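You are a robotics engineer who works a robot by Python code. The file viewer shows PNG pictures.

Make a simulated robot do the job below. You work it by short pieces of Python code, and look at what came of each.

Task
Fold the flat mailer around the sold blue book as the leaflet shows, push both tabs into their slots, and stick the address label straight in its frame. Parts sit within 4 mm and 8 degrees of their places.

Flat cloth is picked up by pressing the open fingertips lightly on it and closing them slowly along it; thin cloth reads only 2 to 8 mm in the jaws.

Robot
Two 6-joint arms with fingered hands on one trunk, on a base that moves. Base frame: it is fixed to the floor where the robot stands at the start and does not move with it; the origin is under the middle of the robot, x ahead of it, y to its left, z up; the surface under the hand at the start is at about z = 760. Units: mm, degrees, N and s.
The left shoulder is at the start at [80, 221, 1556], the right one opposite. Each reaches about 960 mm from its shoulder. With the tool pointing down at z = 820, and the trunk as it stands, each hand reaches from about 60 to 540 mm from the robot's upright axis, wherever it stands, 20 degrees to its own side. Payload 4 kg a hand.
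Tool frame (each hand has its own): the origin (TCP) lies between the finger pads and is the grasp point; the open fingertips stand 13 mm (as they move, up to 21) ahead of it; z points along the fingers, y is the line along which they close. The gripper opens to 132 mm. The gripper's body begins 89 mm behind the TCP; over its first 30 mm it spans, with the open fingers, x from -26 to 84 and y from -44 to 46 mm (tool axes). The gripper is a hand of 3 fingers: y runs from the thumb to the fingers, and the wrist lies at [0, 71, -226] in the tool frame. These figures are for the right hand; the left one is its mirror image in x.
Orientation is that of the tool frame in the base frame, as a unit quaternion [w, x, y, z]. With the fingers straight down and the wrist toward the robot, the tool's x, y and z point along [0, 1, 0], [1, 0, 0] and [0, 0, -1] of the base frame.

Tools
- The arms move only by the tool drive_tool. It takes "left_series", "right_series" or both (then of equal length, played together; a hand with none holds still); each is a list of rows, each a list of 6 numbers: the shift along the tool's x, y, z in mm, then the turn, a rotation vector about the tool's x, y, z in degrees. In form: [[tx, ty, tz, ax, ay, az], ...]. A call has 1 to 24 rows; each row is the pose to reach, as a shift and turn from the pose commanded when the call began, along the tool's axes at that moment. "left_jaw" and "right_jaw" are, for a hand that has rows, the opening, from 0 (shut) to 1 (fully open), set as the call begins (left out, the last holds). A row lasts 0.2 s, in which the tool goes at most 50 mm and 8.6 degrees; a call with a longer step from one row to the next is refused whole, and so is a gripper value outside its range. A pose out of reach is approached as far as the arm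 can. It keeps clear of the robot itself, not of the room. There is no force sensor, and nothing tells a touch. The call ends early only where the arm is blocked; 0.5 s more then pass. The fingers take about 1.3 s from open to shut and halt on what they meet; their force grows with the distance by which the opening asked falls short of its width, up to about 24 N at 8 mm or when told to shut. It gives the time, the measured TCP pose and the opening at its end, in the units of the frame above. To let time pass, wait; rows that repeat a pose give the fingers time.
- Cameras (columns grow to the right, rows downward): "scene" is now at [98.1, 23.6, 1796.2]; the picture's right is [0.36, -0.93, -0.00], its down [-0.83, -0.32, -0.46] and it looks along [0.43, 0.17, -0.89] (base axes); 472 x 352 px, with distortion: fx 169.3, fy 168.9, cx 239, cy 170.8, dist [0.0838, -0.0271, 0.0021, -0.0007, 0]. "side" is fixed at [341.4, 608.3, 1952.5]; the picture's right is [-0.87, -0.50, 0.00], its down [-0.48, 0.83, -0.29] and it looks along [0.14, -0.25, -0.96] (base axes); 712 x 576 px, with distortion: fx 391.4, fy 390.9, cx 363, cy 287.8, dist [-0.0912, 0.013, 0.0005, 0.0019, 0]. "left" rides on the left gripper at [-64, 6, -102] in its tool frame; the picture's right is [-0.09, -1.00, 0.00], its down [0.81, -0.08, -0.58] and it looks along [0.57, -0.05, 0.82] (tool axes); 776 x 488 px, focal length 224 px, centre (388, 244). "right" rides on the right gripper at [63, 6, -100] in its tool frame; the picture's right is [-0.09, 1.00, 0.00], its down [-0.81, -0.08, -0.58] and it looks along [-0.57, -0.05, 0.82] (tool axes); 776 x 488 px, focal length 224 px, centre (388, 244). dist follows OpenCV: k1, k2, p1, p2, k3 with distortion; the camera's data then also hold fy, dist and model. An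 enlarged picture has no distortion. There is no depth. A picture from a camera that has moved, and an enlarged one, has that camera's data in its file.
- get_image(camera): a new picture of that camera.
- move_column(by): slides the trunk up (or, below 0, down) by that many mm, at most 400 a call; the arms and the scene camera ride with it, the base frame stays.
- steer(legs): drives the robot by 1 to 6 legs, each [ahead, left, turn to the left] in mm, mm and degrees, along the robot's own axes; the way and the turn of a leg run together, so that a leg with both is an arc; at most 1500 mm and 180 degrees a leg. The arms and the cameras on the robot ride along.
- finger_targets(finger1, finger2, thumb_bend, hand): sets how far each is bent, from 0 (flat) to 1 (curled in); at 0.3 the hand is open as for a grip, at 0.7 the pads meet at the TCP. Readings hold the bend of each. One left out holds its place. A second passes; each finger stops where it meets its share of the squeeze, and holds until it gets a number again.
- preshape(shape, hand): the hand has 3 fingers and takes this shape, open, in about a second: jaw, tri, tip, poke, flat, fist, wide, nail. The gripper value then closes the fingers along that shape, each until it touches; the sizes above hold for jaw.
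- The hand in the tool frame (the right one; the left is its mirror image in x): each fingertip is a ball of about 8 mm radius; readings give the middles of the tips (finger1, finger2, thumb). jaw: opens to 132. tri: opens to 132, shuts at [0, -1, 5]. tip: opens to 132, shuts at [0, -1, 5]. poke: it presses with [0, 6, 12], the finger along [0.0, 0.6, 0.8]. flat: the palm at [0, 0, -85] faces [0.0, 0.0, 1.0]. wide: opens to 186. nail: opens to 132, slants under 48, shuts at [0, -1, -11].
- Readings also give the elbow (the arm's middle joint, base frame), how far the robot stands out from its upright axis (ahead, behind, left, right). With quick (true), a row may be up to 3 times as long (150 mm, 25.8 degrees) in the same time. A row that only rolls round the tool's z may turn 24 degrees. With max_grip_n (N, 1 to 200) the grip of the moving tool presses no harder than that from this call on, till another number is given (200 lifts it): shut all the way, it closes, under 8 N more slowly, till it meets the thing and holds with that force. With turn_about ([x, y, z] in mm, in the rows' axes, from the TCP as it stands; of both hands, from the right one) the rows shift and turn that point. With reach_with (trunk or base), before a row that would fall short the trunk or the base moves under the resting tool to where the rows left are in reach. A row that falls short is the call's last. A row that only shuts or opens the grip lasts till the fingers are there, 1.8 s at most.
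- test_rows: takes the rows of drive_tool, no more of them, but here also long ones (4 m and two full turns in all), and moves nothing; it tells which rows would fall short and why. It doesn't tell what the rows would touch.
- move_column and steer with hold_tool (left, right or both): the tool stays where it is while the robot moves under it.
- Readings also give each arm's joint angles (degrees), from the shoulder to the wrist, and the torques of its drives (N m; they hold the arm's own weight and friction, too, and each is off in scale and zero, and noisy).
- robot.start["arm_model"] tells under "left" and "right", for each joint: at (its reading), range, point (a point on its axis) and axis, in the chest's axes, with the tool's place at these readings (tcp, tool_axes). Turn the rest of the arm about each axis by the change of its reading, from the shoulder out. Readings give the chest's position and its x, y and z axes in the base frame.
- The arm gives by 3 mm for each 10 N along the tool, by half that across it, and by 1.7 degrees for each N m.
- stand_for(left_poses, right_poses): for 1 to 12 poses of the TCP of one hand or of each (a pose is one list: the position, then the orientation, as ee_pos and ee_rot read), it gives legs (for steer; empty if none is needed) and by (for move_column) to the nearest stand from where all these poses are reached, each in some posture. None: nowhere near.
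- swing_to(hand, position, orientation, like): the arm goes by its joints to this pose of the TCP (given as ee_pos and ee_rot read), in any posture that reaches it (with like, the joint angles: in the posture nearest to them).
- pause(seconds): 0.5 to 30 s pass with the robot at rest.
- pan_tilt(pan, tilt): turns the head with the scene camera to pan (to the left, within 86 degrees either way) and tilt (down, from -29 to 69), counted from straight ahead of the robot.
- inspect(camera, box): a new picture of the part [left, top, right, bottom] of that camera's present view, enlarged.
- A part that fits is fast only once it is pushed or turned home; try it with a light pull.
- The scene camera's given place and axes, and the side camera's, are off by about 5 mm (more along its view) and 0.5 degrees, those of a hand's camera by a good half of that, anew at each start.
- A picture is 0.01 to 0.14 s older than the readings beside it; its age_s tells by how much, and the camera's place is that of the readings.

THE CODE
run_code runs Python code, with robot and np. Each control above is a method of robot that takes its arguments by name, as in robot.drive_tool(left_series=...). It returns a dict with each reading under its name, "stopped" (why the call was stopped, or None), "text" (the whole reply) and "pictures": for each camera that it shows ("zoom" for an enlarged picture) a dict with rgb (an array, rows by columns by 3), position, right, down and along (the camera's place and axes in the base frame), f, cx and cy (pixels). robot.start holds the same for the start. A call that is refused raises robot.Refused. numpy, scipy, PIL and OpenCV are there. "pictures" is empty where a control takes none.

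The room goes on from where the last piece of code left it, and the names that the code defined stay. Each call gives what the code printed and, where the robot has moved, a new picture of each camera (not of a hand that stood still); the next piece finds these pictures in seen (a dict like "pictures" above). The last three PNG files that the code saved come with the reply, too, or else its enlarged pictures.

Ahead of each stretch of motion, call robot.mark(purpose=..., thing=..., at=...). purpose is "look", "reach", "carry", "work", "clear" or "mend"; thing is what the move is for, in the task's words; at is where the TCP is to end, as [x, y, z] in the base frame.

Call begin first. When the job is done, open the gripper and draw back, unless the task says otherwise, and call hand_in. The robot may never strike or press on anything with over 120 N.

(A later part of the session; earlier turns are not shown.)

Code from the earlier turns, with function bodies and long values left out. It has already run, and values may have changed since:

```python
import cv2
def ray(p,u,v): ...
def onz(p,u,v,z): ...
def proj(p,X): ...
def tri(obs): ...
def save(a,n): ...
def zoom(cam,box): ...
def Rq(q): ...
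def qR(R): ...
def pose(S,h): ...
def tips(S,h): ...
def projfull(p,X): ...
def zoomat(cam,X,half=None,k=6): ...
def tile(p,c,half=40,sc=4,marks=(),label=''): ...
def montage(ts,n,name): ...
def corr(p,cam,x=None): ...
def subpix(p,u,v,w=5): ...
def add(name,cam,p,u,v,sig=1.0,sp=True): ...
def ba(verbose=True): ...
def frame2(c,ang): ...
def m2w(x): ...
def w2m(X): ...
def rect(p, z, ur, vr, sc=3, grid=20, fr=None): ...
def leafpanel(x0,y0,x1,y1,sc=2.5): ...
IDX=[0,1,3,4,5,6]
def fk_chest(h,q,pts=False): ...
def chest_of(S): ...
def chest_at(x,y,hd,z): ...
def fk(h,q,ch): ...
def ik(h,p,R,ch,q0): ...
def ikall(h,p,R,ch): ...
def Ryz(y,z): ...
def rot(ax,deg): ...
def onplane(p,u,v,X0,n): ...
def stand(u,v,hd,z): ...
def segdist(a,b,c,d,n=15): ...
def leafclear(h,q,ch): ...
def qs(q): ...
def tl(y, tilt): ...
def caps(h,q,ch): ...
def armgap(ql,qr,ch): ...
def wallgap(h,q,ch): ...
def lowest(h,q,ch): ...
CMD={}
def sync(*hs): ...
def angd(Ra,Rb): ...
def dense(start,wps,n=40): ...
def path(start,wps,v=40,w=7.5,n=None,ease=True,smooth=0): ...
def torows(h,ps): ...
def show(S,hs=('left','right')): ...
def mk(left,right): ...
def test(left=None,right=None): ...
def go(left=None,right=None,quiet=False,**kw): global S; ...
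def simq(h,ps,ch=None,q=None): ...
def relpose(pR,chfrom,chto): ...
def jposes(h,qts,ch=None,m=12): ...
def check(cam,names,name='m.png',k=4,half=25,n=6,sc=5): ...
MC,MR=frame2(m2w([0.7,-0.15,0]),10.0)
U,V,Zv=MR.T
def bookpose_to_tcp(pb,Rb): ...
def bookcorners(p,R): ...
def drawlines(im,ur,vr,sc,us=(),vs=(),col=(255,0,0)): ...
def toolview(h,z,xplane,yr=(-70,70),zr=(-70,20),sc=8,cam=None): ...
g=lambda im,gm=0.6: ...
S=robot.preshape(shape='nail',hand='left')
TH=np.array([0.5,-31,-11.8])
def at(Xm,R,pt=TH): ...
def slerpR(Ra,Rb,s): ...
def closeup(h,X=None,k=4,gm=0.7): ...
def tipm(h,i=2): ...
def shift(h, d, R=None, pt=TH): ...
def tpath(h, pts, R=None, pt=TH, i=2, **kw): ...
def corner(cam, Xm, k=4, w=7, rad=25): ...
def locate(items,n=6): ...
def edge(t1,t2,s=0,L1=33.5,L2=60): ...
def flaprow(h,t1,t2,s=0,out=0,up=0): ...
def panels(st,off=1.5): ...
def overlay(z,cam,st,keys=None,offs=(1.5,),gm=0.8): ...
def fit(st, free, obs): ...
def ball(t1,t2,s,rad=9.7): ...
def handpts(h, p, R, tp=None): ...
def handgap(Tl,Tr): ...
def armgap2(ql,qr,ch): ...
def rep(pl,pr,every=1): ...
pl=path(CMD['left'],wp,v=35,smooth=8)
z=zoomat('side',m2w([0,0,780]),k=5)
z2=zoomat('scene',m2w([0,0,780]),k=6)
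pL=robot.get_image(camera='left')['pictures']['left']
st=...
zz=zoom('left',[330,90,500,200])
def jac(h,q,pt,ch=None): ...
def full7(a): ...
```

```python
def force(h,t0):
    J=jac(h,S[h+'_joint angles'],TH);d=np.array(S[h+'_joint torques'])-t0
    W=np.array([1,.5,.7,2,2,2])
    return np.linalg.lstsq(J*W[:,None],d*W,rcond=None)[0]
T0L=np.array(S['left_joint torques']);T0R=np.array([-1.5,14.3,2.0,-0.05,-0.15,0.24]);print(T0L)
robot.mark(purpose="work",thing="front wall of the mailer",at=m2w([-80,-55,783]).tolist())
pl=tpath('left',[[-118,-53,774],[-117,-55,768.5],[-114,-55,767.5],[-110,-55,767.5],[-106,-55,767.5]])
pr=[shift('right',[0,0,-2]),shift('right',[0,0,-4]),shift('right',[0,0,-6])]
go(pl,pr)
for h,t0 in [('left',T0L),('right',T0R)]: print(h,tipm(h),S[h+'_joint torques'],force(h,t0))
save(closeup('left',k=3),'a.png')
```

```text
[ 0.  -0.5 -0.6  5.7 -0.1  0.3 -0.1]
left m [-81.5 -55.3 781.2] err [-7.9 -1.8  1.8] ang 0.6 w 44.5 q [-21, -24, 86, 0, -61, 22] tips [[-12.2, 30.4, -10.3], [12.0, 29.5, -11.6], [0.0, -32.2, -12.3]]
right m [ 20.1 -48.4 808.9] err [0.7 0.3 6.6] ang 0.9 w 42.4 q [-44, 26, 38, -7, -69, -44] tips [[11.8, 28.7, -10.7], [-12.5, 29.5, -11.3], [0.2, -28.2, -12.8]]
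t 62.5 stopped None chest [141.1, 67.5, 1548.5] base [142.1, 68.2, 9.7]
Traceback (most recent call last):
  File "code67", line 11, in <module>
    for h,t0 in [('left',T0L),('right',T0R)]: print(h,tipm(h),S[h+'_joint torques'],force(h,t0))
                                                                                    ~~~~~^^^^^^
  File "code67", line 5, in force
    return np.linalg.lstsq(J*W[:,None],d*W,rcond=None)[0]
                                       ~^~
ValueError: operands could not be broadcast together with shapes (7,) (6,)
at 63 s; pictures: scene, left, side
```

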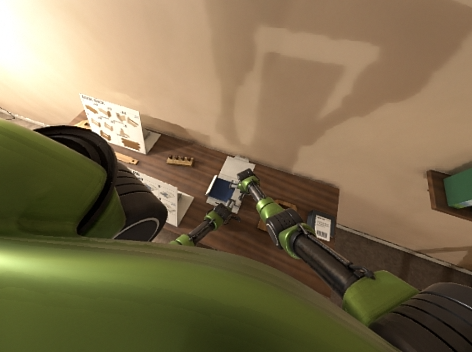

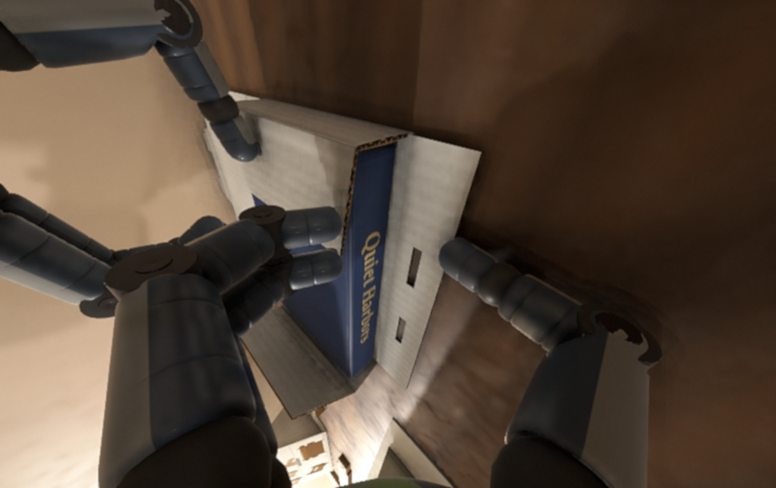

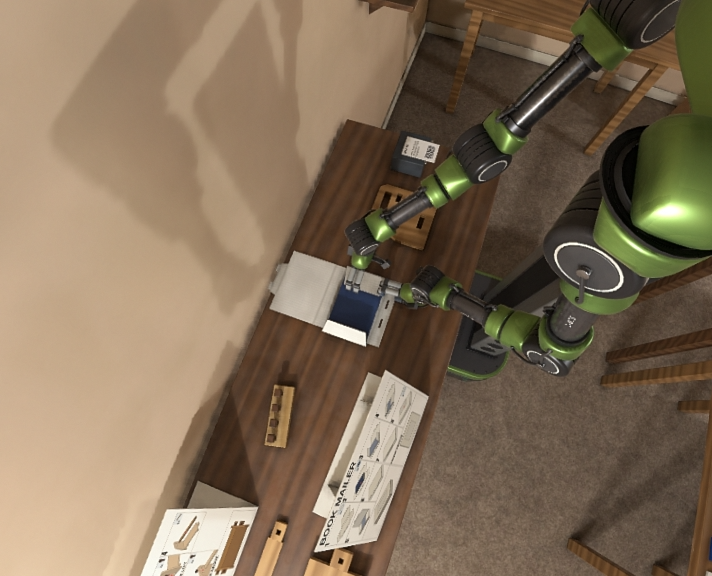

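```python
def force(h,t0):
    J=jac(h,S[h+'_joint angles'],TH);d=(np.array(S[h+'_joint torques'])-t0)[IDX]
    W=np.array([1,.5,.7,2,2,2])
    return np.linalg.lstsq(J*W[:,None],d*W,rcond=None)[0]
T0R=np.array([-1.5,14.3,0,2.0,-0.05,-0.15,0.24])
for h,t0 in [('left',T0L),('right',T0R)]: print(h,tipm(h),S[h+'_joint torques'],force(h,t0))
save(closeup('left',k=3),'a.png')
o=locate([('frL',[-106,107.5,763],['left','side']),('lidR',[258,-100,763],['side']),('lidL',[258,108,763],['side'])],4)
```

```text
left [-113.7  -55.5  769.1] [0.88, 3.3, -0.72, 6.92, -0.89, 1.24, 0.02] [ 6.6  2.2 -2.8]
right [ 19.8 -79.2 805.3] [-1.22, 7.55, -0.56, -1.89, -0.49, 0.01, 0.38] [  2.    0.8 -16.1]
frL [-105.9  106.8  762.1] [array([-0.2, -0.2]), array([0.1, 0.1])]
lidR on z [ 258.5 -100.   763. ]
lidL on z [257.8 107.8 763. ]
at 63 s; pictures: a.png, loc.png
```

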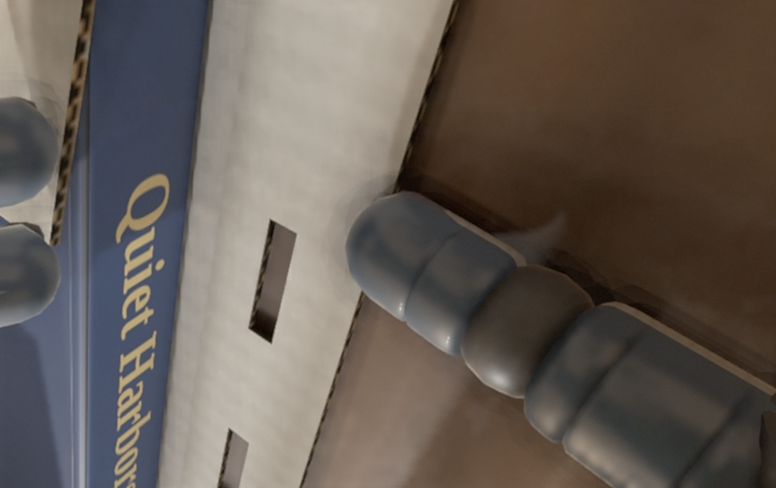

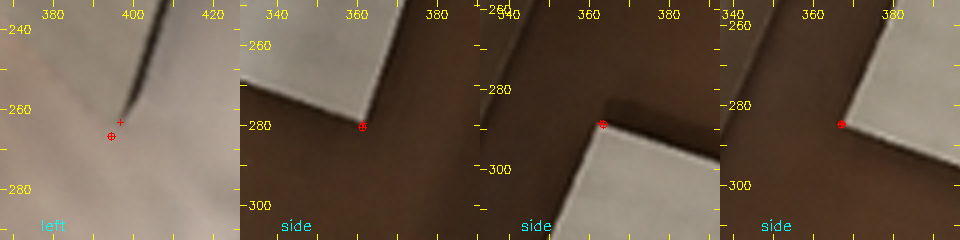

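```python
FW0=CMD['left']
def fwcmd(th,N,T=None):
    a=np.radians(th);T=6.1*min(th/30,1) if T is None else T
    Fu=N*np.cos(a)+T*np.sin(a);Fz=-N*np.sin(a)+T*np.cos(a)
    return np.array([33*(1-np.cos(a))+1.0*Fu,33*np.sin(a)+1.2*(1-np.cos(a))+0.45*Fz])
base=np.array([1.0*7,-1.5])
def fwrow(th,N,T=None):
    d=fwcmd(th,N,T)-base;return (FW0[0]+MR@[d[0],0,d[1]],FW0[1])
pl=[fwrow(*a) for a in [(1,9),(4,10),(9,12),(15,15),(22,18),(30,20),(38,20),(46,20)]]
pr=[shift('right',[0,0,-1.5]),shift('right',[0,0,-2.5])]
go(pl,pr)
for h,t0 in [('left',T0L),('right',T0R)]: print(h,tipm(h),S[h+'_joint torques'],force(h,t0))
save(closeup('left',k=3),'a.png')
```

```text
left m [-59.2 -54.6 802.8] err [-7.  -1.2  2.3] ang 0.6 w 38.8 q [-18, -23, 89, 0, -65, 19] tips [[-12.2, 30.4, -10.3], [12.0, 29.5, -11.6], [0.2, -22.3, -15.5]]
right m [ 24.5 -47.  811.8] err [ 5.1  1.6 12. ] ang 1.0 w 43.2 q [-44, 27, 35, -7, -68, -44] tips [[11.8, 28.7, -10.7], [-12.5, 29.5, -11.3], [-0.8, -30.1, -11.9]]
t 64.8 stopped None chest [139.2, 68.3, 1549.4] base [142.2, 68.2, 9.7]
left [-86.2 -54.5 799.6] [-0.16, -3.45, -1.24, 5.73, -0.19, -0.05, -0.05] [-3.4  0.9  3.8]
right [ 25.4 -78.9 806.4] [-2.44, 0.59, -0.71, -6.46, -0.22, -0.96, 0.1] [ -2.    0.  -25.3]
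at 65 s; pictures: scene, right, left, side, a.png
```

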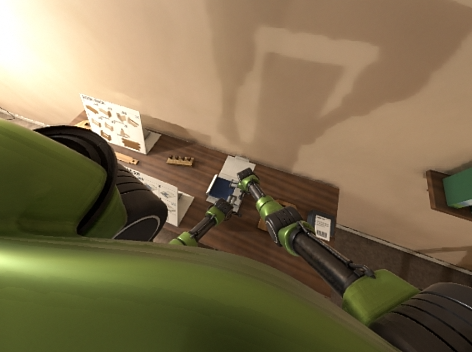

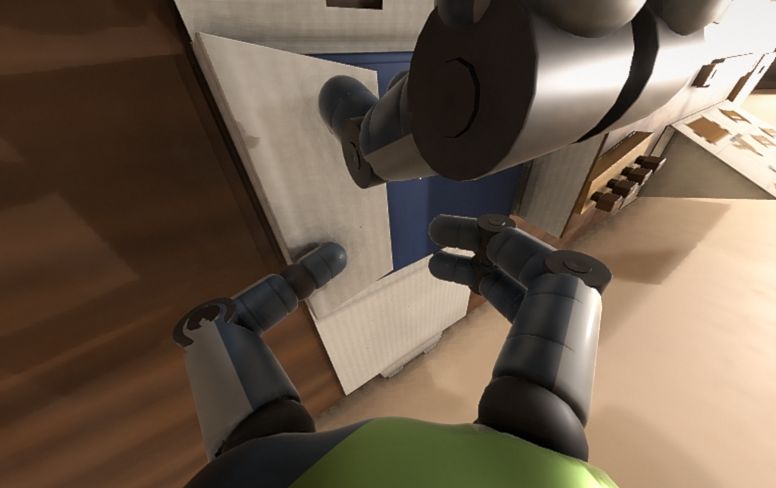

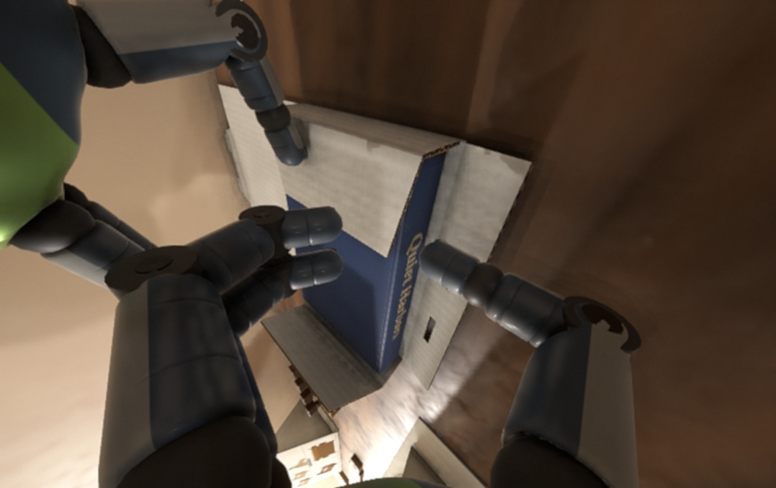

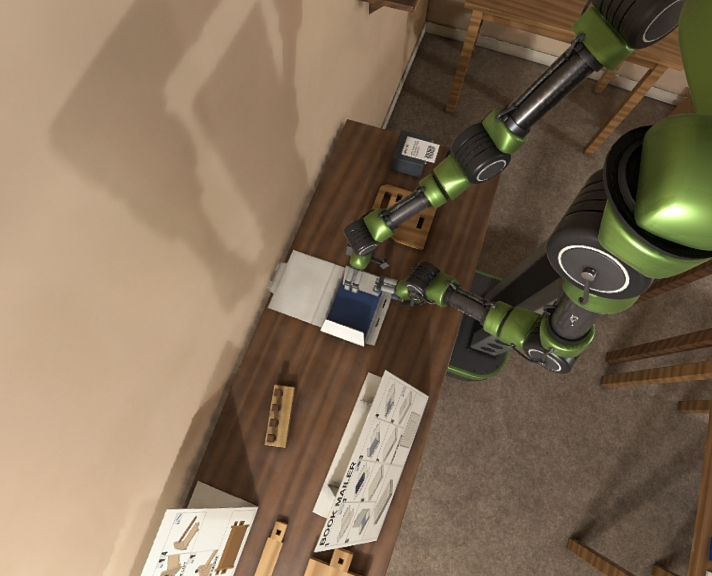

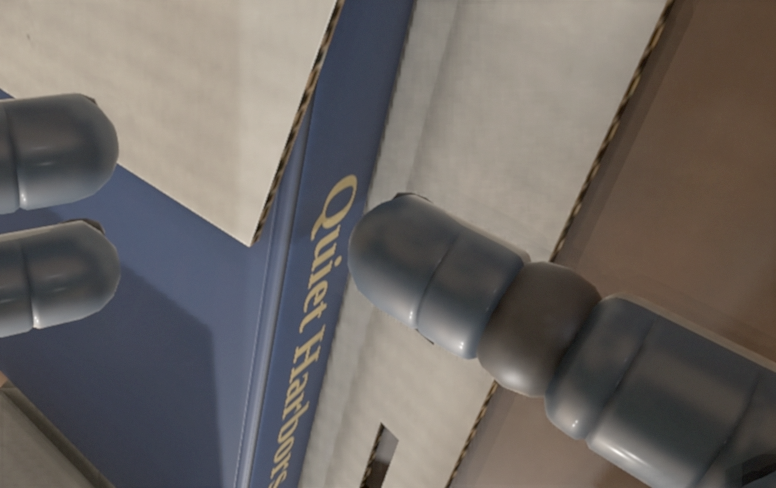

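```python
S2=robot.pause(seconds=0.5) if False else None
pL=robot.get_image(camera='left')['pictures']['left']
z=zoomat('side',m2w([60,0,780]),k=3.5)
save(z['rgb'],'a.png');save(zoom('left',[300,100,600,420])['rgb'],'b.png')
print(handgap(pose(S,'left'),pose(S,'right')),S['left_bend'],S['left_shape'])
o=locate([('lidR',[262,-100,763],['side','right']),('lidL',[262,108,763],['side'])],4)
```

```text
10.806731877762516 [0.6, 0.6, 0.48] nail
lidR [ 261.5 -101.3  764. ] [array([ 0., -0.]), array([ 0., -0.])]
lidL on z [263.6 106.2 763. ]
at 65 s; pictures: a.png, b.png, loc.png
```

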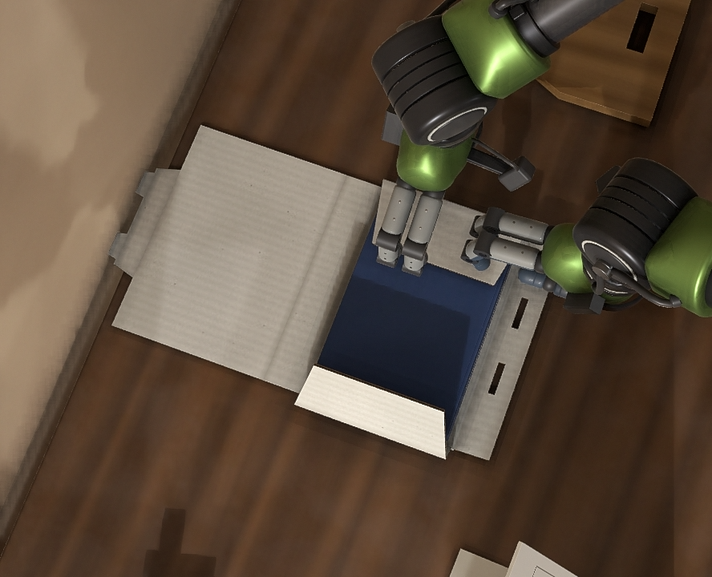

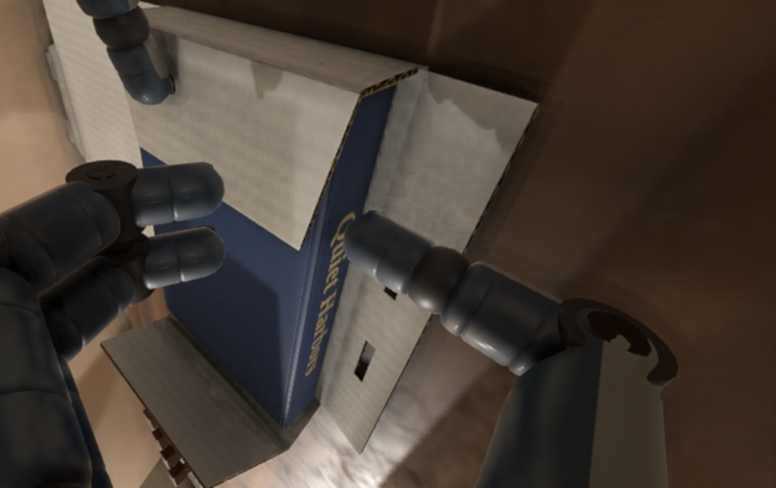

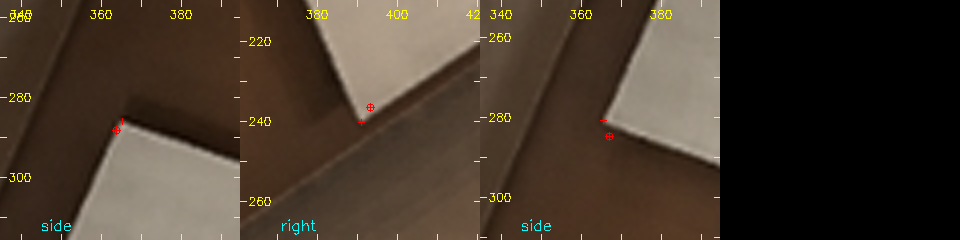

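```python
zl=zoom('left',[300,100,600,420])
st=fit(dict(st,F=15,du=4),['L1','L2','F','dv','du','yaw'],[(z,'side','L2',0,-1.5,446,459),(z,'side','L2',1,-1.5,444,412),(z,'side','L2',2,-1.5,314,366),(z,'side','L2',3,-1.5,295,405),(z,'side','F',2,1.5,488,460),(z,'side','D',1,1.5,201,126),(z,'side','D',2,1.5,112,326),
 (zl,'left','F',1,1.5,534,103),(zl,'left','F',2,1.5,360,451),(zl,'left','R2',1,-1.5,299,249),(zl,'left','R2',0,-1.5,359,93),(zl,'left','L2',1,-1.5,211,487),(zl,'left','L2',0,-1.5,289,456)])
save(overlay(zl,'left',st,offs=(1.5,-1.5)),'a.png');print(panels(st,-1.5)['F'])
print(robot.test_rows(left_series=[[0,0,0,0,0,0]])['text'])
```

```text
{'L1': 64.3, 'L2': 57.6, 'F': 8.7, 'dv': 4.6, 'du': 3.6, 'yaw': -0.3} res mm [ 0.2  1.8  1.  -0.4  1.5 -0.6 -0.2  1.2  1.4  0.9 -0.5 -1.  -0.4 -0.3  0.4 -0.6 -0.1  0.8 -1.   0.4 -0.3  0.1 -2.1  0.9 -0.8 -2.6]
[[ -69.5  -99.   760. ]
 [-102.   -98.8  765. ]
 [-100.8  109.2  765. ]
 [ -68.3  109.   760. ]]
every row is in reach
left fingertips at the last pose, as now bent (base frame): [[483.0, 280.0, 828.0], [478.0, 303.0, 829.0], [438.0, 284.0, 795.0]]
at 65 s; pictures: scene, left, side, a.png
```

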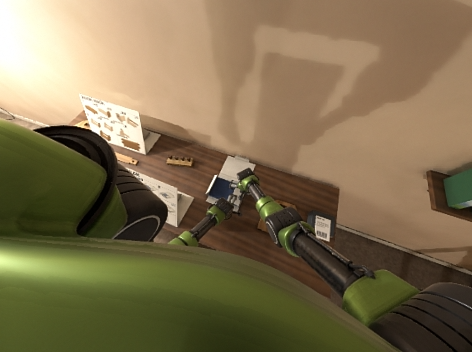

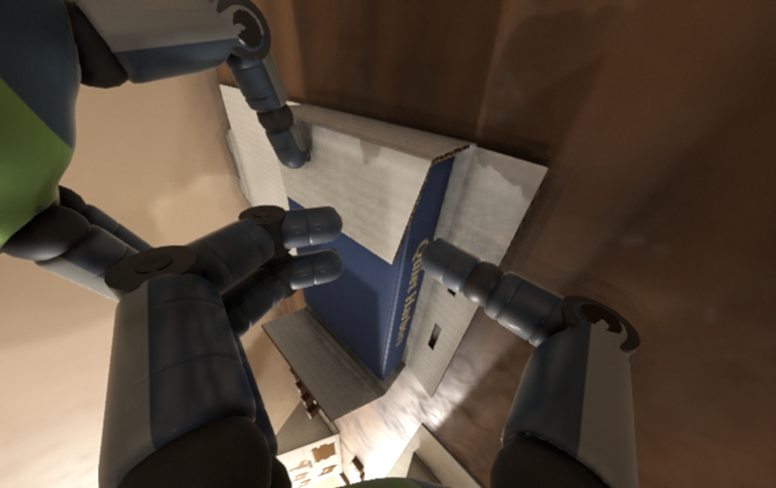

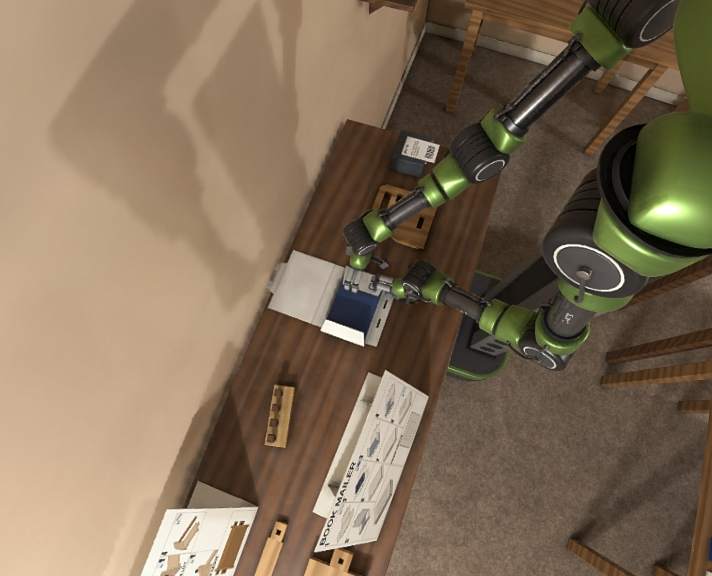

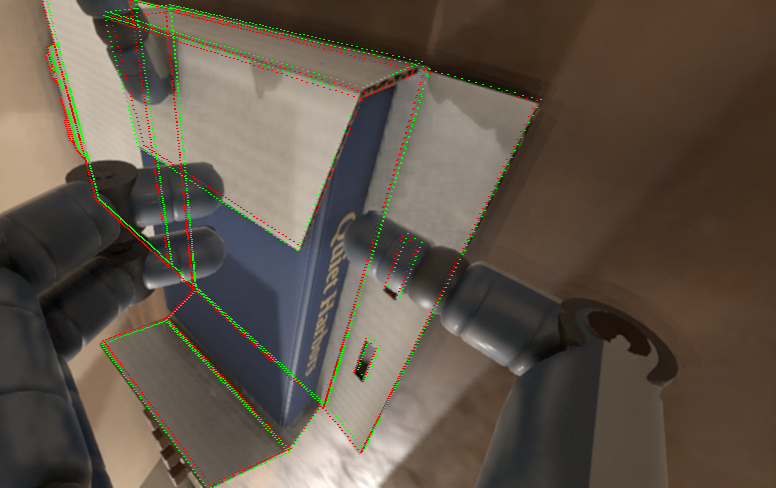

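```python
r=robot.get_image(camera='left');print(r.keys());print(r['text'][:1500])
print(w2m(r['pictures']['left']['position']),w2m(pL['position']))
```

```text
dict_keys(['stopped', 'text', 'taken', 'pictures'])
taken
[-117.6 -120.2  878.8] [-117.6 -120.2  878.8]
at 65 s; pictures: none, as the robot has not moved
```

```python
robot.mark(purpose="mend",thing="front wall of the mailer",at=m2w([-80,-55,781]).tolist())
def fw(du,dz,dv=0): return (FW0[0]+MR@[du,dv,dz],FW0[1])
pl=[fw(18,26),fw(2,22),fw(-9,12),fw(-10,3),fw(-8,0.5),fw(-3,0.5),fw(2,0.5)]
pr=[shift('right',[0,0,1.5]),shift('right',[0,0,3])]
go(pl,pr,left_jaw=44/132)
for h,t0 in [('left',T0L),('right',T0R)]: print(h,tipm(h),S[h+'_joint torques'],force(h,t0))
save(closeup('left',k=4),'a.png')
```

```text
left m [-77.4 -54.6 780.3] err [-5.9 -1.1  0.4] ang 0.3 w 44.6 q [-20, -24, 86, -1, -60, 21] tips [[-12.2, 30.4, -10.3], [12.0, 29.5, -11.6], [-0.5, -32.1, -12.6]]
right m [ 23.9 -45.8 811.6] err [4.5 2.9 8.8] ang 0.8 w 43.6 q [-44, 26, 37, -7, -69, -44] tips [[11.8, 28.7, -10.7], [-12.5, 29.5, -11.3], [0.4, -31.4, -11.1]]
t 66.9 stopped None chest [142.0, 68.1, 1549.8] base [142.2, 68.2, 9.7]
left [-109.7  -55.2  768.3] [0.33, 1.86, 0.08, 6.62, -0.37, 0.82, -0.09] [ 3.2  0.3 -0.8]
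right [ 23.5 -78.4 804.8] [-1.53, 1.88, -0.7, -6.34, -0.43, -1.29, 0.02] [ -2.2  -2.3 -21.1]
at 67 s; pictures: scene, left, side, a.png
```

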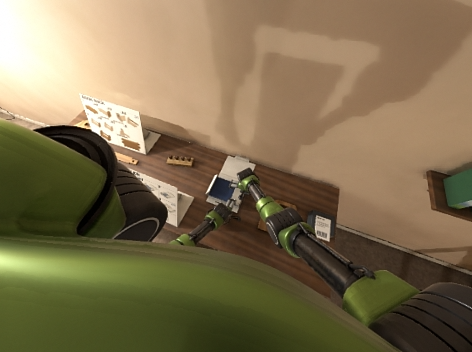

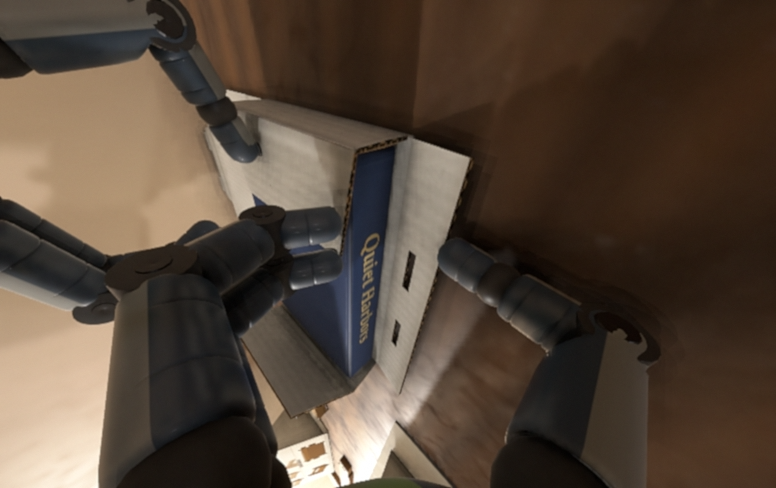

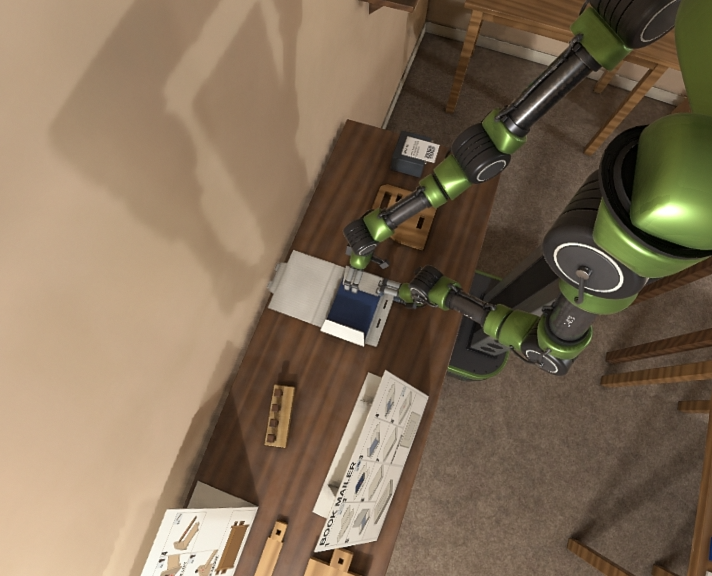

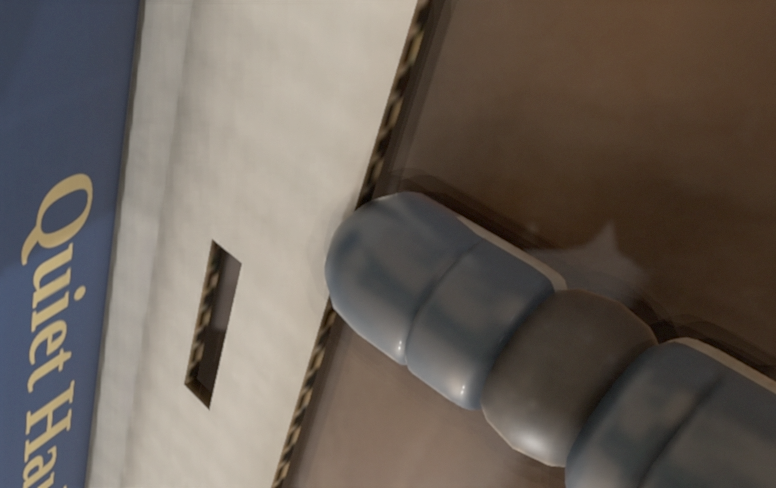

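```python
robot.mark(purpose="work",thing="front wall of the mailer",at=m2w([-42,-50,800]).tolist())
def cornerF(th):
    a=np.radians(th);return np.array([-33*np.cos(a)-1.5*np.sin(a),33*np.sin(a)-1.5*np.cos(a)])
pl=[];R0=CMD['left'][1]
seq=[(11,6,0),(17,8,0),(26,9.5,0),(37,10,0),(49,10,0),(61,9,0),(72,7,-1),(82,4,-3),(92,1,-5),(100,0,-6.5),(104,0,-7)]
for i,(th,N,dz) in enumerate(seq):
    a=np.radians(th);T=6.1*np.clip((th-9)/30,0,1)
    F=np.array([N*np.cos(a)+T*np.sin(a),-N*np.sin(a)+T*np.cos(a)])
    d=cornerF(th)-cornerF(9)+[0.9*(F[0]-3),0.45*F[1]+dz]
    pl.append(shift('left',[d[0],0,d[1]],rot(U,-8*min(1,i/7))@R0))
    print(th,d,round(handgap(pl[-1],pose(S,'right'))))
test(pl,None)
go(pl,None)
for h,t0 in [('left',T0L),('right',T0R)]: print(h,tipm(h),S[h+'_joint torques'],force(h,t0))
save(closeup('left',k=2.5),'a.png')
```

```text
11 [2.8 0.8] 29
17 [5.4 4.2] 26
26 [8.9 9. ] 23
37 [13.1 14.3] 20
49 [17.4 18.6] 18
61 [21.5 22.2] 17
72 [25.7 24.1] 17
82 [30.  24.4] 16
92 [35.2 23.8] 11
100 [39.8 22.1] 7
104 [42. 21.] 5
every row is in reach
left fingertips at the last pose, as now bent (base frame): [[504.0, 289.0, 830.0], [499.0, 313.0, 827.0], [457.0, 288.0, 789.0]]
left m [-44.  -53.1 801.7] err [-14.5  -1.4   0.8] ang 1.5 w 43.5 q [-8, -22, 88, 9, -66, 5] tips [[-12.2, 30.4, -10.3], [12.0, 29.5, -11.6], [-0.5, -32.1, -12.6]]
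t 69.7 stopped None chest [140.3, 69.2, 1549.2] base [142.1, 68.2, 9.7]
left [-76.6 -55.4 790.6] [0.96, 12.9, -0.74, 10.2, -0.38, 4.32, -0.11] [20.7 -1.4 -9.8]
right [ 23.8 -79.3 804.8] [-3.19, 1.93, -0.82, -5.72, 0.08, -1.72, -0.08] [ -5.8  -1.7 -17.1]
at 70 s; pictures: scene, left, side, a.png
```

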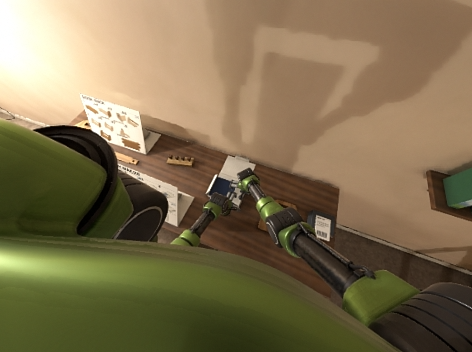

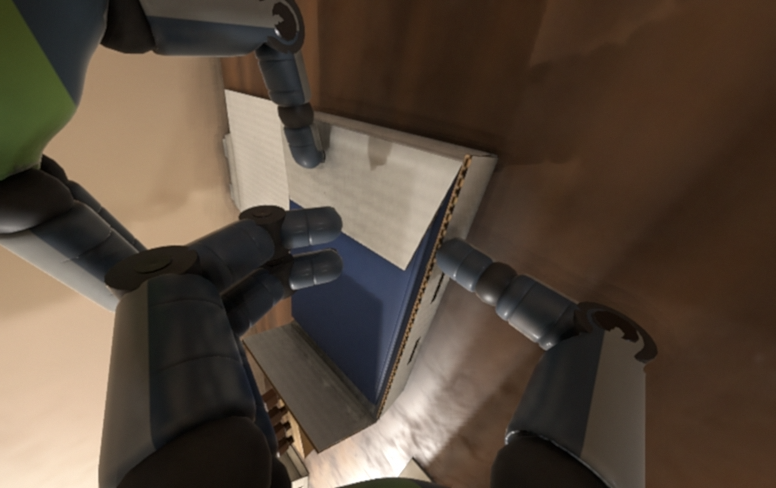

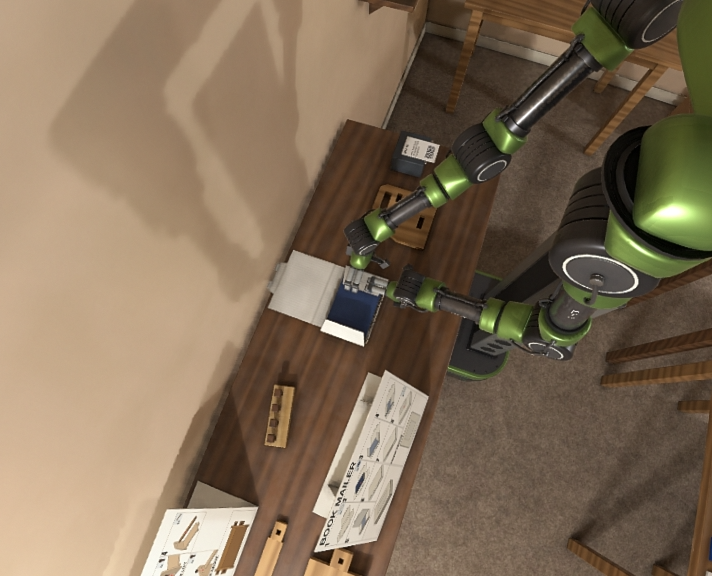

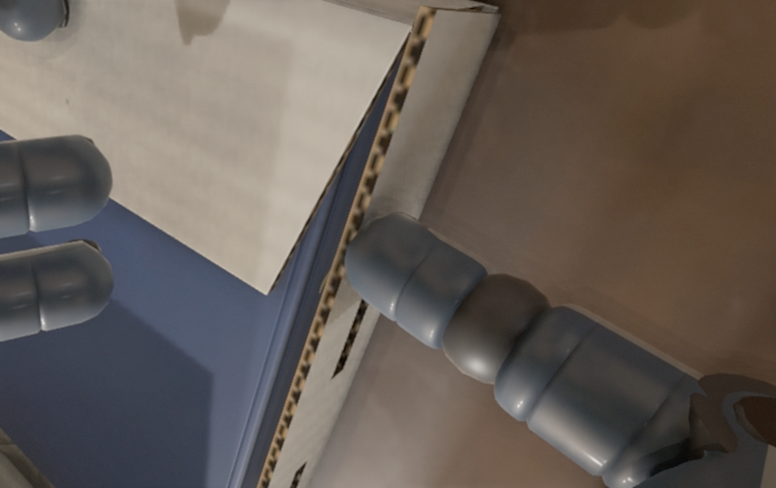

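```python
def lean(R,deg): return rot(V,-deg)@R   # top of the hand toward the robot
tasks=[('Rpress','right',at([150,-55,774],tl(V,32))),('Lfw','left',at([-75,-20,790],tl(U,42))),
('cL0','left',at([230,115,769],tl(-V,42))),('cR0','right',at([230,-107,769],tl(V,42))),
('cL1','left',at([150,115,900],lean(tl(-V,42),25))),('cR1','right',at([150,-107,900],lean(tl(V,42),25))),
('cL2','left',at([40,115,921],lean(tl(-V,42),55))),('cR2','right',at([40,-107,921],lean(tl(V,42),55))),
('holdA','left',(m2w([-30,4,806]),lean(tl(V,0),45))),('holdB','left',(m2w([-30,4,806]),lean(tl(-V,0),45))),
('p0','right',at([165,-88,885],tl(V,50))),('p1','right',at([72,-88,933],tl(V,50))),('p2','right',at([-30,-85,880],tl(V,45))),('p3','right',at([-45,-80,811],tl(V,35))),
('tabR','left',at([-108,-28,795],tl(U,45))),('tabL','left',at([-108,36,795],tl(U,45)))]
for stn in [(-380,-100,0,1430),(-380,-150,0,1400),(-420,-130,0,1390),(-360,-140,0,1440)]:
    ch=stand(*stn);s=str(stn);Q={};TT={}
    for n,h,T in tasks:
        best=None
        for q0 in ([[-30,10,0,60,0,-80,-40]] if h=='right' else [[10,10,0,60,0,-80,-90],[0,-20,0,90,0,-50,60]]):
            q,e=ik(h,*T,ch,q0)
            if best is None or e<best[1]-0.5: best=(q,e)
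        q,e=best;Q[n]=q;TT[n]=T
        s+=f'\n   {n} {qs(q)} {e:.0f}'+(f' leaf {leafclear(h,q,ch):.0f}' if h=='left' else '')+f' wall {wallgap(h,q,ch):.0f}'
    print(s,'\n gaps',[(a,b,round(armgap2(Q[a],Q[b],ch))) for a,b in [('Lfw','Rpress'),('cL2','cR2'),('holdA','p2'),('holdB','p2'),('tabR','p3')]])
```

```text
(-380, -100, 0, 1430)
   Rpress [-28, 23, 58, -7, -85, -61] 0 wall 100
   Lfw [-42, -25, 112, -1, -85, 42] 0 leaf 110 wall 252
   cL0 [7, 29, 46, 2, -75, -97] 0 leaf 75 wall 21
   cR0 [-15, 34, 38, 2, -71, -75] 0 wall 20
   cL1 [10, -3, 107, 6, -81, -100] 0 leaf 10 wall 111
   cR1 [-22, 1, 103, -7, -81, -68] 0 wall 110
   cL2 [22, -33, 122, 31, -41, -127] 0 leaf -18 wall 204
   cR2 [-43, -26, 118, -42, -53, -34] 0 wall 204
   holdA [-23, -36, 109, 53, -29, 57] 0 leaf 72 wall 297
   holdB [-59, -23, 101, -53, -99, -13] 0 leaf 102 wall 297
   p0 [-16, 16, 83, 10, -97, -73] 0 wall 85
   p1 [-20, 4, 107, 10, -108, -67] 0 wall 178
   p2 [-30, -10, 114, 5, -102, -59] 0 wall 280
   p3 [-38, -8, 103, -4, -98, -52] 0 wall 295
   tabR [-53, -29, 114, -4, -82, 53] 0 leaf 118 wall 288
   tabL [-37, -36, 118, -3, -78, 37] 0 leaf 105 wall 288 
 gaps [('Lfw', 'Rpress', 103), ('cL2', 'cR2', 250), ('holdA', 'p2', 161), ('holdB', 'p2', 53), ('tabR', 'p3', 79)]
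(-380, -150, 0, 1400)
   Rpress [-32, 26, 58, -7, -89, -57] 0 wall 100
   Lfw [-30, -31, 120, -1, -88, 30] 0 leaf 136 wall 252
   cL0 [12, 29, 52, 2, -81, -102] 0 leaf 66 wall 21
   cR0 [-20, 35, 42, 2, -76, -70] 0 wall 20
   cL1 [17, 0, 110, 9, -86, -107] 0 leaf 26 wall 111
   cR1 [-29, 5, 104, -10, -86, -63] 0 wall 110
   cL2 [36, -30, 125, 38, -54, -138] 0 leaf -18 wall 204
   cR2 [-51, -20, 119, -43, -64, -32] 0 wall 204
   holdA [2, -40, 115, 59, -50, 42] 0 leaf 72 wall 297
   holdB [-51, -30, 111, -56, -94, -19] 0 leaf 128 wall 297
   p0 [-21, 19, 84, 9, -99, -67] 0 wall 85
   p1 [-26, 8, 107, 10, -111, -60] 0 wall 178
   p2 [-37, -5, 114, 4, -107, -51] 0 wall 280
   p3 [-44, -3, 103, -4, -103, -46] 0 wall 296
   tabR [-41, -36, 123, -3, -83, 41] 0 leaf 144 wall 288
   tabL [-17, -41, 125, -1, -79, 17] 0 leaf 111 wall 288 
 gaps [('Lfw', 'Rpress', 121), ('cL2', 'cR2', 202), ('holdA', 'p2', 161), ('holdB', 'p2', 53), ('tabR', 'p3', 84)]
(-420, -130, 0, 1390)
   Rpress [-29, 31, 52, -7, -87, -61] 0 wall 100
   Lfw [-29, -24, 117, -1, -92, 29] 0 leaf 134 wall 252
   cL0 [9, 37, 39, 2, -76, -100] 0 leaf 76 wall 21
   cR0 [-17, 45, 23, 2, -68, -74] 0 wall 20
   cL1 [13, 5, 105, 7, -87, -102] 0 leaf 11 wall 111
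   cR1 [-24, 9, 100, -8, -86, -68] 0 wall 110
   cL2 [25, -26, 124, 29, -51, -125] 0 leaf -18 wall 204
   cR2 [-42, -18, 119, -37, -60, -42] 0 wall 204
   holdA [-6, -34, 115, 53, -47, 53] 0 leaf 72 wall 297
   holdB [-46, -24, 109, -57, -92, -25] 0 leaf 138 wall 297
   p0 [-18, 25, 77, 10, -99, -70] 0 wall 85
   p1 [-22, 13, 103, 10, -112, -64] 0 wall 178
   p2 [-31, -1, 112, 5, -109, -58] 0 wall 280
   p3 [-38, -1, 102, -4, -104, -53] 0 wall 296
   tabR [-38, -29, 121, -3, -88, 38] 0 leaf 147 wall 288
   tabL [-20, -34, 123, -2, -85, 20] 0 leaf 111 wall 288 
 gaps [('Lfw', 'Rpress', 106), ('cL2', 'cR2', 243), ('holdA', 'p2', 161), ('holdB', 'p2', 53), ('tabR', 'p3', 78)]
(-360, -140, 0, 1440)
   Rpress [-33, 24, 55, -7, -83, -56] 0 wall 101
   Lfw [-36, -31, 113, -1, -81, 36] 0 leaf 126 wall 252
   cL0 [11, 27, 48, 2, -75, -102] 0 leaf 89 wall 21
   cR0 [-20, 33, 37, 2, -70, -71] 0 wall 20
   cL1 [17, -4, 107, 9, -80, -107] 0 leaf 34 wall 111
   cR1 [-29, 1, 102, -10, -80, -62] 0 wall 110
   cL2 [37, -33, 120, 43, -49, -146] 0 leaf -18 wall 204
   cR2 [-54, -23, 115, -47, -60, -24] 0 wall 204
   holdA [-4, -40, 108, 65, -42, 36] 0 leaf 72 wall 297
   holdB [-58, -29, 103, -53, -96, -10] 0 leaf 113 wall 297
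   p0 [-21, 15, 83, 9, -94, -68] 0 wall 85
   p1 [-26, 3, 106, 9, -105, -61] 0 wall 178
   p2 [-38, -9, 112, 4, -100, -51] 0 wall 280
   p3 [-45, -7, 100, -3, -97, -45] 0 wall 296
   tabR [-49, -35, 116, -4, -77, 50] 0 leaf 131 wall 288
   tabL [-26, -41, 118, -2, -72, 26] 0 leaf 111 wall 288 
 gaps [('Lfw', 'Rpress', 125), ('cL2', 'cR2', 197), ('holdA', 'p2', 161), ('holdB', 'p2', 53), ('tabR', 'p3', 86)]
at 70 s; pictures: none, as the robot has not moved
```

```python
robot.mark(purpose="clear",thing="front wall and side flap",at=m2w([60,-55,875]).tolist())
pl=[shift('left',d) for d in [[-8,0,0],[-17,0,0],[-25,0,0],[-32,0,0],[-36,0,0]]]
pr=[shift('right',d) for d in [[0,0,0],[1,0,3],[3,0,14],[4,-7,34],[8,-11,58],[22,-10,76],[40,-6,80]]]
test(pl,pr)
go(pl,pr)
print(tipm('left'),tipm('right'))
robot.mark(purpose="reach",thing="lid of the mailer",at=m2w([150,-25,780]).tolist())
S=robot.move_column(by=-118,hold_tool='both');print(S['stopped'],tipm('left'),tipm('right'))
S=robot.steer(legs=[[35,75,0]],hold_tool='both');sync();show(S);print(tipm('left'),tipm('right'))
```

```text
every row is in reach
left fingertips at the last pose, as now bent (base frame): [[468.0, 283.0, 830.0], [463.0, 306.0, 827.0], [421.0, 281.0, 789.0]]
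right fingertips at the last pose, as now bent (base frame): [[563.0, 325.0, 907.0], [587.0, 330.0, 907.0], [584.0, 276.0, 875.0]]
left m [-66.9 -52.2 800.6] err [-1.4 -0.4 -0.3] ang 0.3 w 44.3 q [-9, -26, 90, 9, -62, 6] tips [[-12.2, 30.4, -10.3], [12.0, 29.5, -11.6], [-0.5, -32.1, -12.6]]
right m [ 59.7 -54.  880.8] err [ 0.4  0.7 -2. ] ang 0.2 w 43.5 q [-40, 23, 56, -6, -84, -49] tips [[11.8, 28.7, -10.7], [-12.5, 29.5, -11.3], [0.0, -31.9, -11.0]]
t 71.8 stopped None chest [143.6, 70.5, 1548.1] base [142.2, 68.2, 9.7]
[-99.2 -54.5 788.7] [ 59.7 -86.9 873.3]
None [-99.1 -54.6 788.6] [ 60.9 -87.2 875.4]
left m [-67.6 -54.  801.3] err [0. 0. 0.] ang 0.0 w 44.3 q [-39, -33, 115, 5, -76, 38] tips [[-12.8, 30.1, -10.7], [12.0, 29.5, -11.6], [-0.5, -32.1, -12.6]]
right m [ 60.2 -54.7 881.1] err [0. 0. 0.] ang 0.0 w 43.5 q [-35, 9, 95, -7, -108, -57] tips [[11.8, 28.7, -10.7], [-12.5, 29.5, -11.3], [0.0, -31.9, -11.0]]
t 76.7 stopped None chest [164.3, 148.9, 1430.9] base [163.7, 149.7, 9.8]
[-99.9 -56.3 789.4] [ 60.2 -87.6 873.6]
at 77 s; pictures: scene, right, left, side
```

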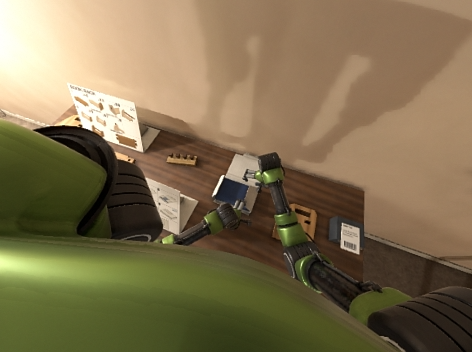

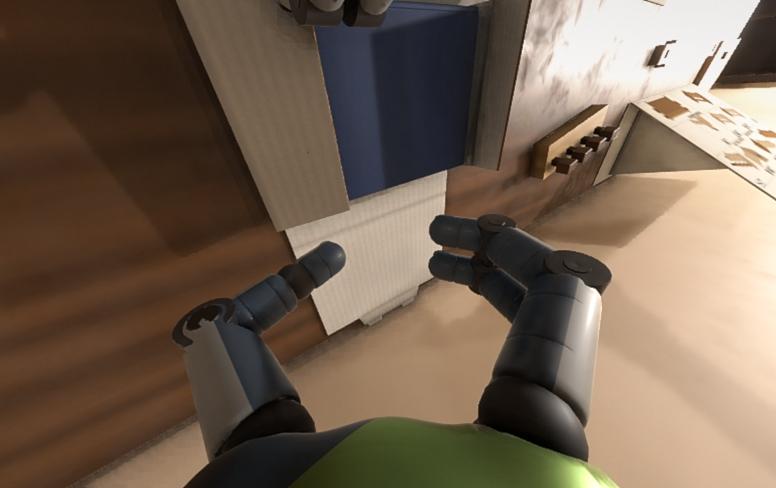

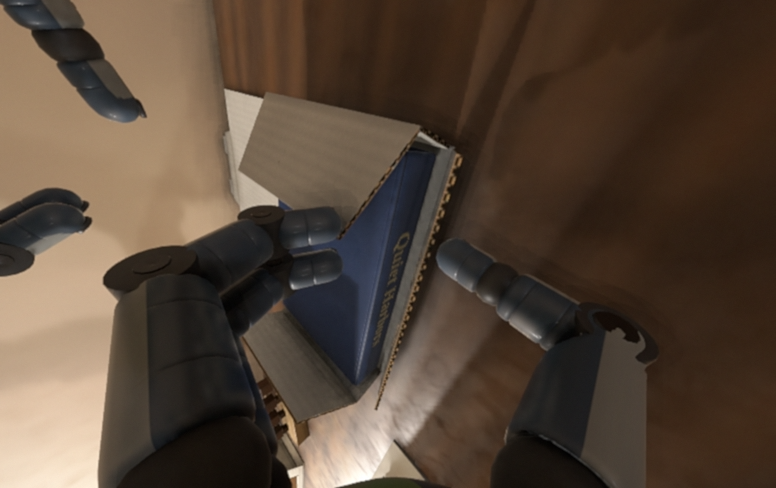

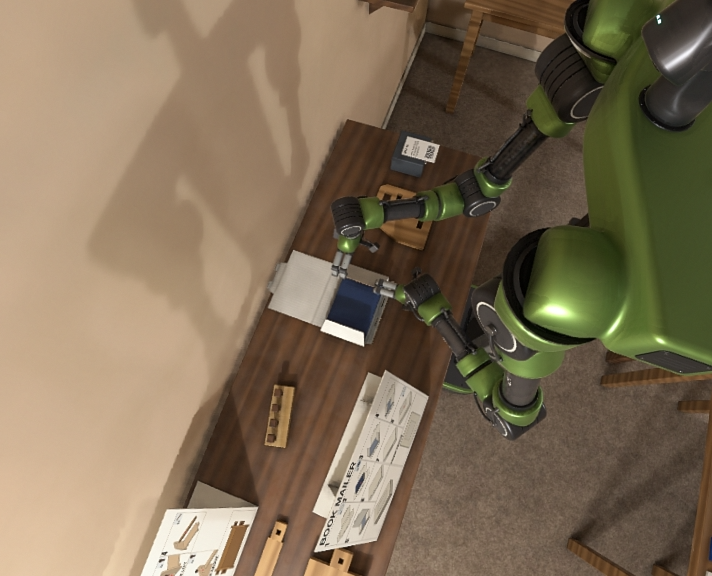

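```python
pL=robot.get_image(camera='left')['pictures']['left'];pR=robot.get_image(camera='right')['pictures']['right']
z=zoomat('side',m2w([60,0,780]),k=3.5)
save(z['rgb'],'a.png')
save(np.hstack([g(zoom('left',[0,20,200,280])['rgb']),zoom('left',[320,100,500,260])['rgb']]),'b.png')
```

```text
at 77 s; pictures: a.png, b.png
```

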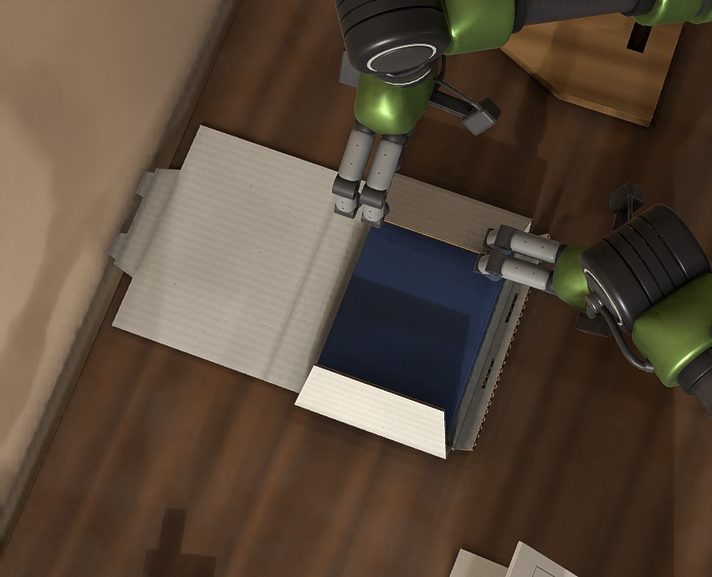

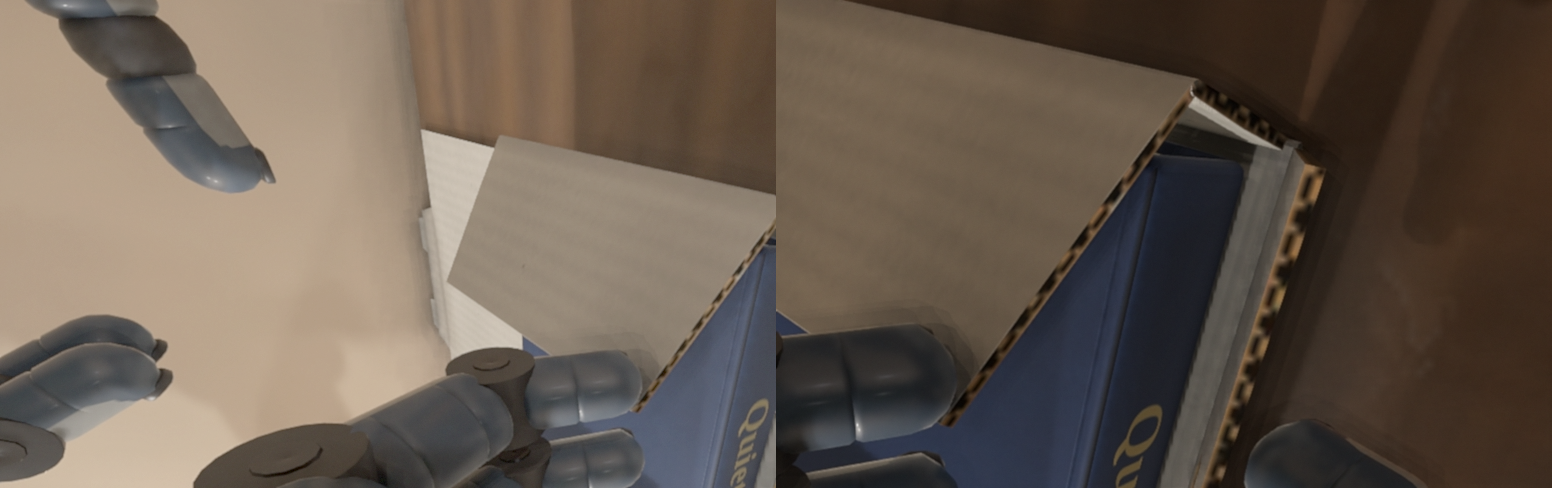

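```python
st=fit(dict(st,F=62,R1=80,R2=70),['L1','L2','R1','R2','F','dv','du','yaw'],[(z,'side','L2',0,-1.5,446,459),(z,'side','L2',1,-1.5,444,412),(z,'side','L2',2,-1.5,314,366),(z,'side','L2',3,-1.5,295,405),(z,'side','F',2,-1.5,472,450),(z,'side','D',1,1.5,201,126),(z,'side','D',2,1.5,112,326),(z,'side','R2',0,-1.5,532,217),
 (pL,'left','F',1,-1.5,463,155),(pL,'left','F',2,-1.5,377,410),(pL,'left','R2',1,-1.5,337,238),(pL,'left','R2',0,-1.5,419,126),(pL,'left','R2',2,-1.5,239,169),(pL,'left','R2',3,-1.5,265,92),(pL,'left','L2',1,-1.5,299,421),(pR,'right','R2',2,-1.5,349,210),(pR,'right','R2',3,-1.5,277,231),(pR,'right','D',1,1.5,329,336)])
RP=tl(V,32)
pr=path(CMD['right'],tpath('right',[[135,-60,860],[160,-45,800],[162,-45,778]],RP),v=35,smooth=8)+tpath('right',[[162,-45,772],[162,-45,768]],RP)
RF=tl(U,42)
pl=path(CMD['left'],tpath('left',[[-112,-50,796],[-112,-12,796],[-100,-10,789]],[CMD['left'][1],RF,RF]),n=len(pr),smooth=8)
rep(pl,pr,3);test(pl,pr)
```

```text
{'L1': 64.9, 'L2': 56.4, 'R1': 80.3, 'R2': 72.2, 'F': 60.8, 'dv': 4.6, 'du': 4.3, 'yaw': -0.3} res mm [-0.2  1.3  0.4 -0.6  0.8 -0.7 -0.7  0.8  1.2  1.1 -1.4 -1.  -1.1 -0.2  0.2  1.8 -0.6 -1.4 -0.3 -0.5 -0.1 -0.8 -0.  -1.2 -0.5  0.2 -0.  -0.9 -1.6  0.6  0.6
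 -1.3  0.4 -0.1 -1.4 -2.5]
0 [-38, -33, 116, 5, -77, 38] 0 [-34, 12, 90, -7, -107, -58] 0 arms 135 hands 95 leaf 137 wall 279 175
3 [-38, -35, 118, 2, -79, 38] 0 [-33, 25, 64, -7, -93, -58] 0 arms 143 hands 132 leaf 139 wall 287 101
6 [-35, -34, 117, -1, -81, 35] 0 [-32, 31, 45, -7, -80, -56] 0 arms 145 hands 126 leaf 135 wall 280 89
7 [-33, -33, 116, -1, -81, 34] 0 [-32, 31, 43, -7, -79, -56] 0 arms 143 hands 121 leaf 134 wall 275 89
every row is in reach
left fingertips at the last pose, as now bent (base frame): [[460.0, 323.0, 830.0], [456.0, 346.0, 830.0], [413.0, 326.0, 789.0]]
right fingertips at the last pose, as now bent (base frame): [[656.0, 386.0, 801.0], [680.0, 390.0, 801.0], [677.0, 337.0, 769.0]]
at 77 s; pictures: scene, side
```

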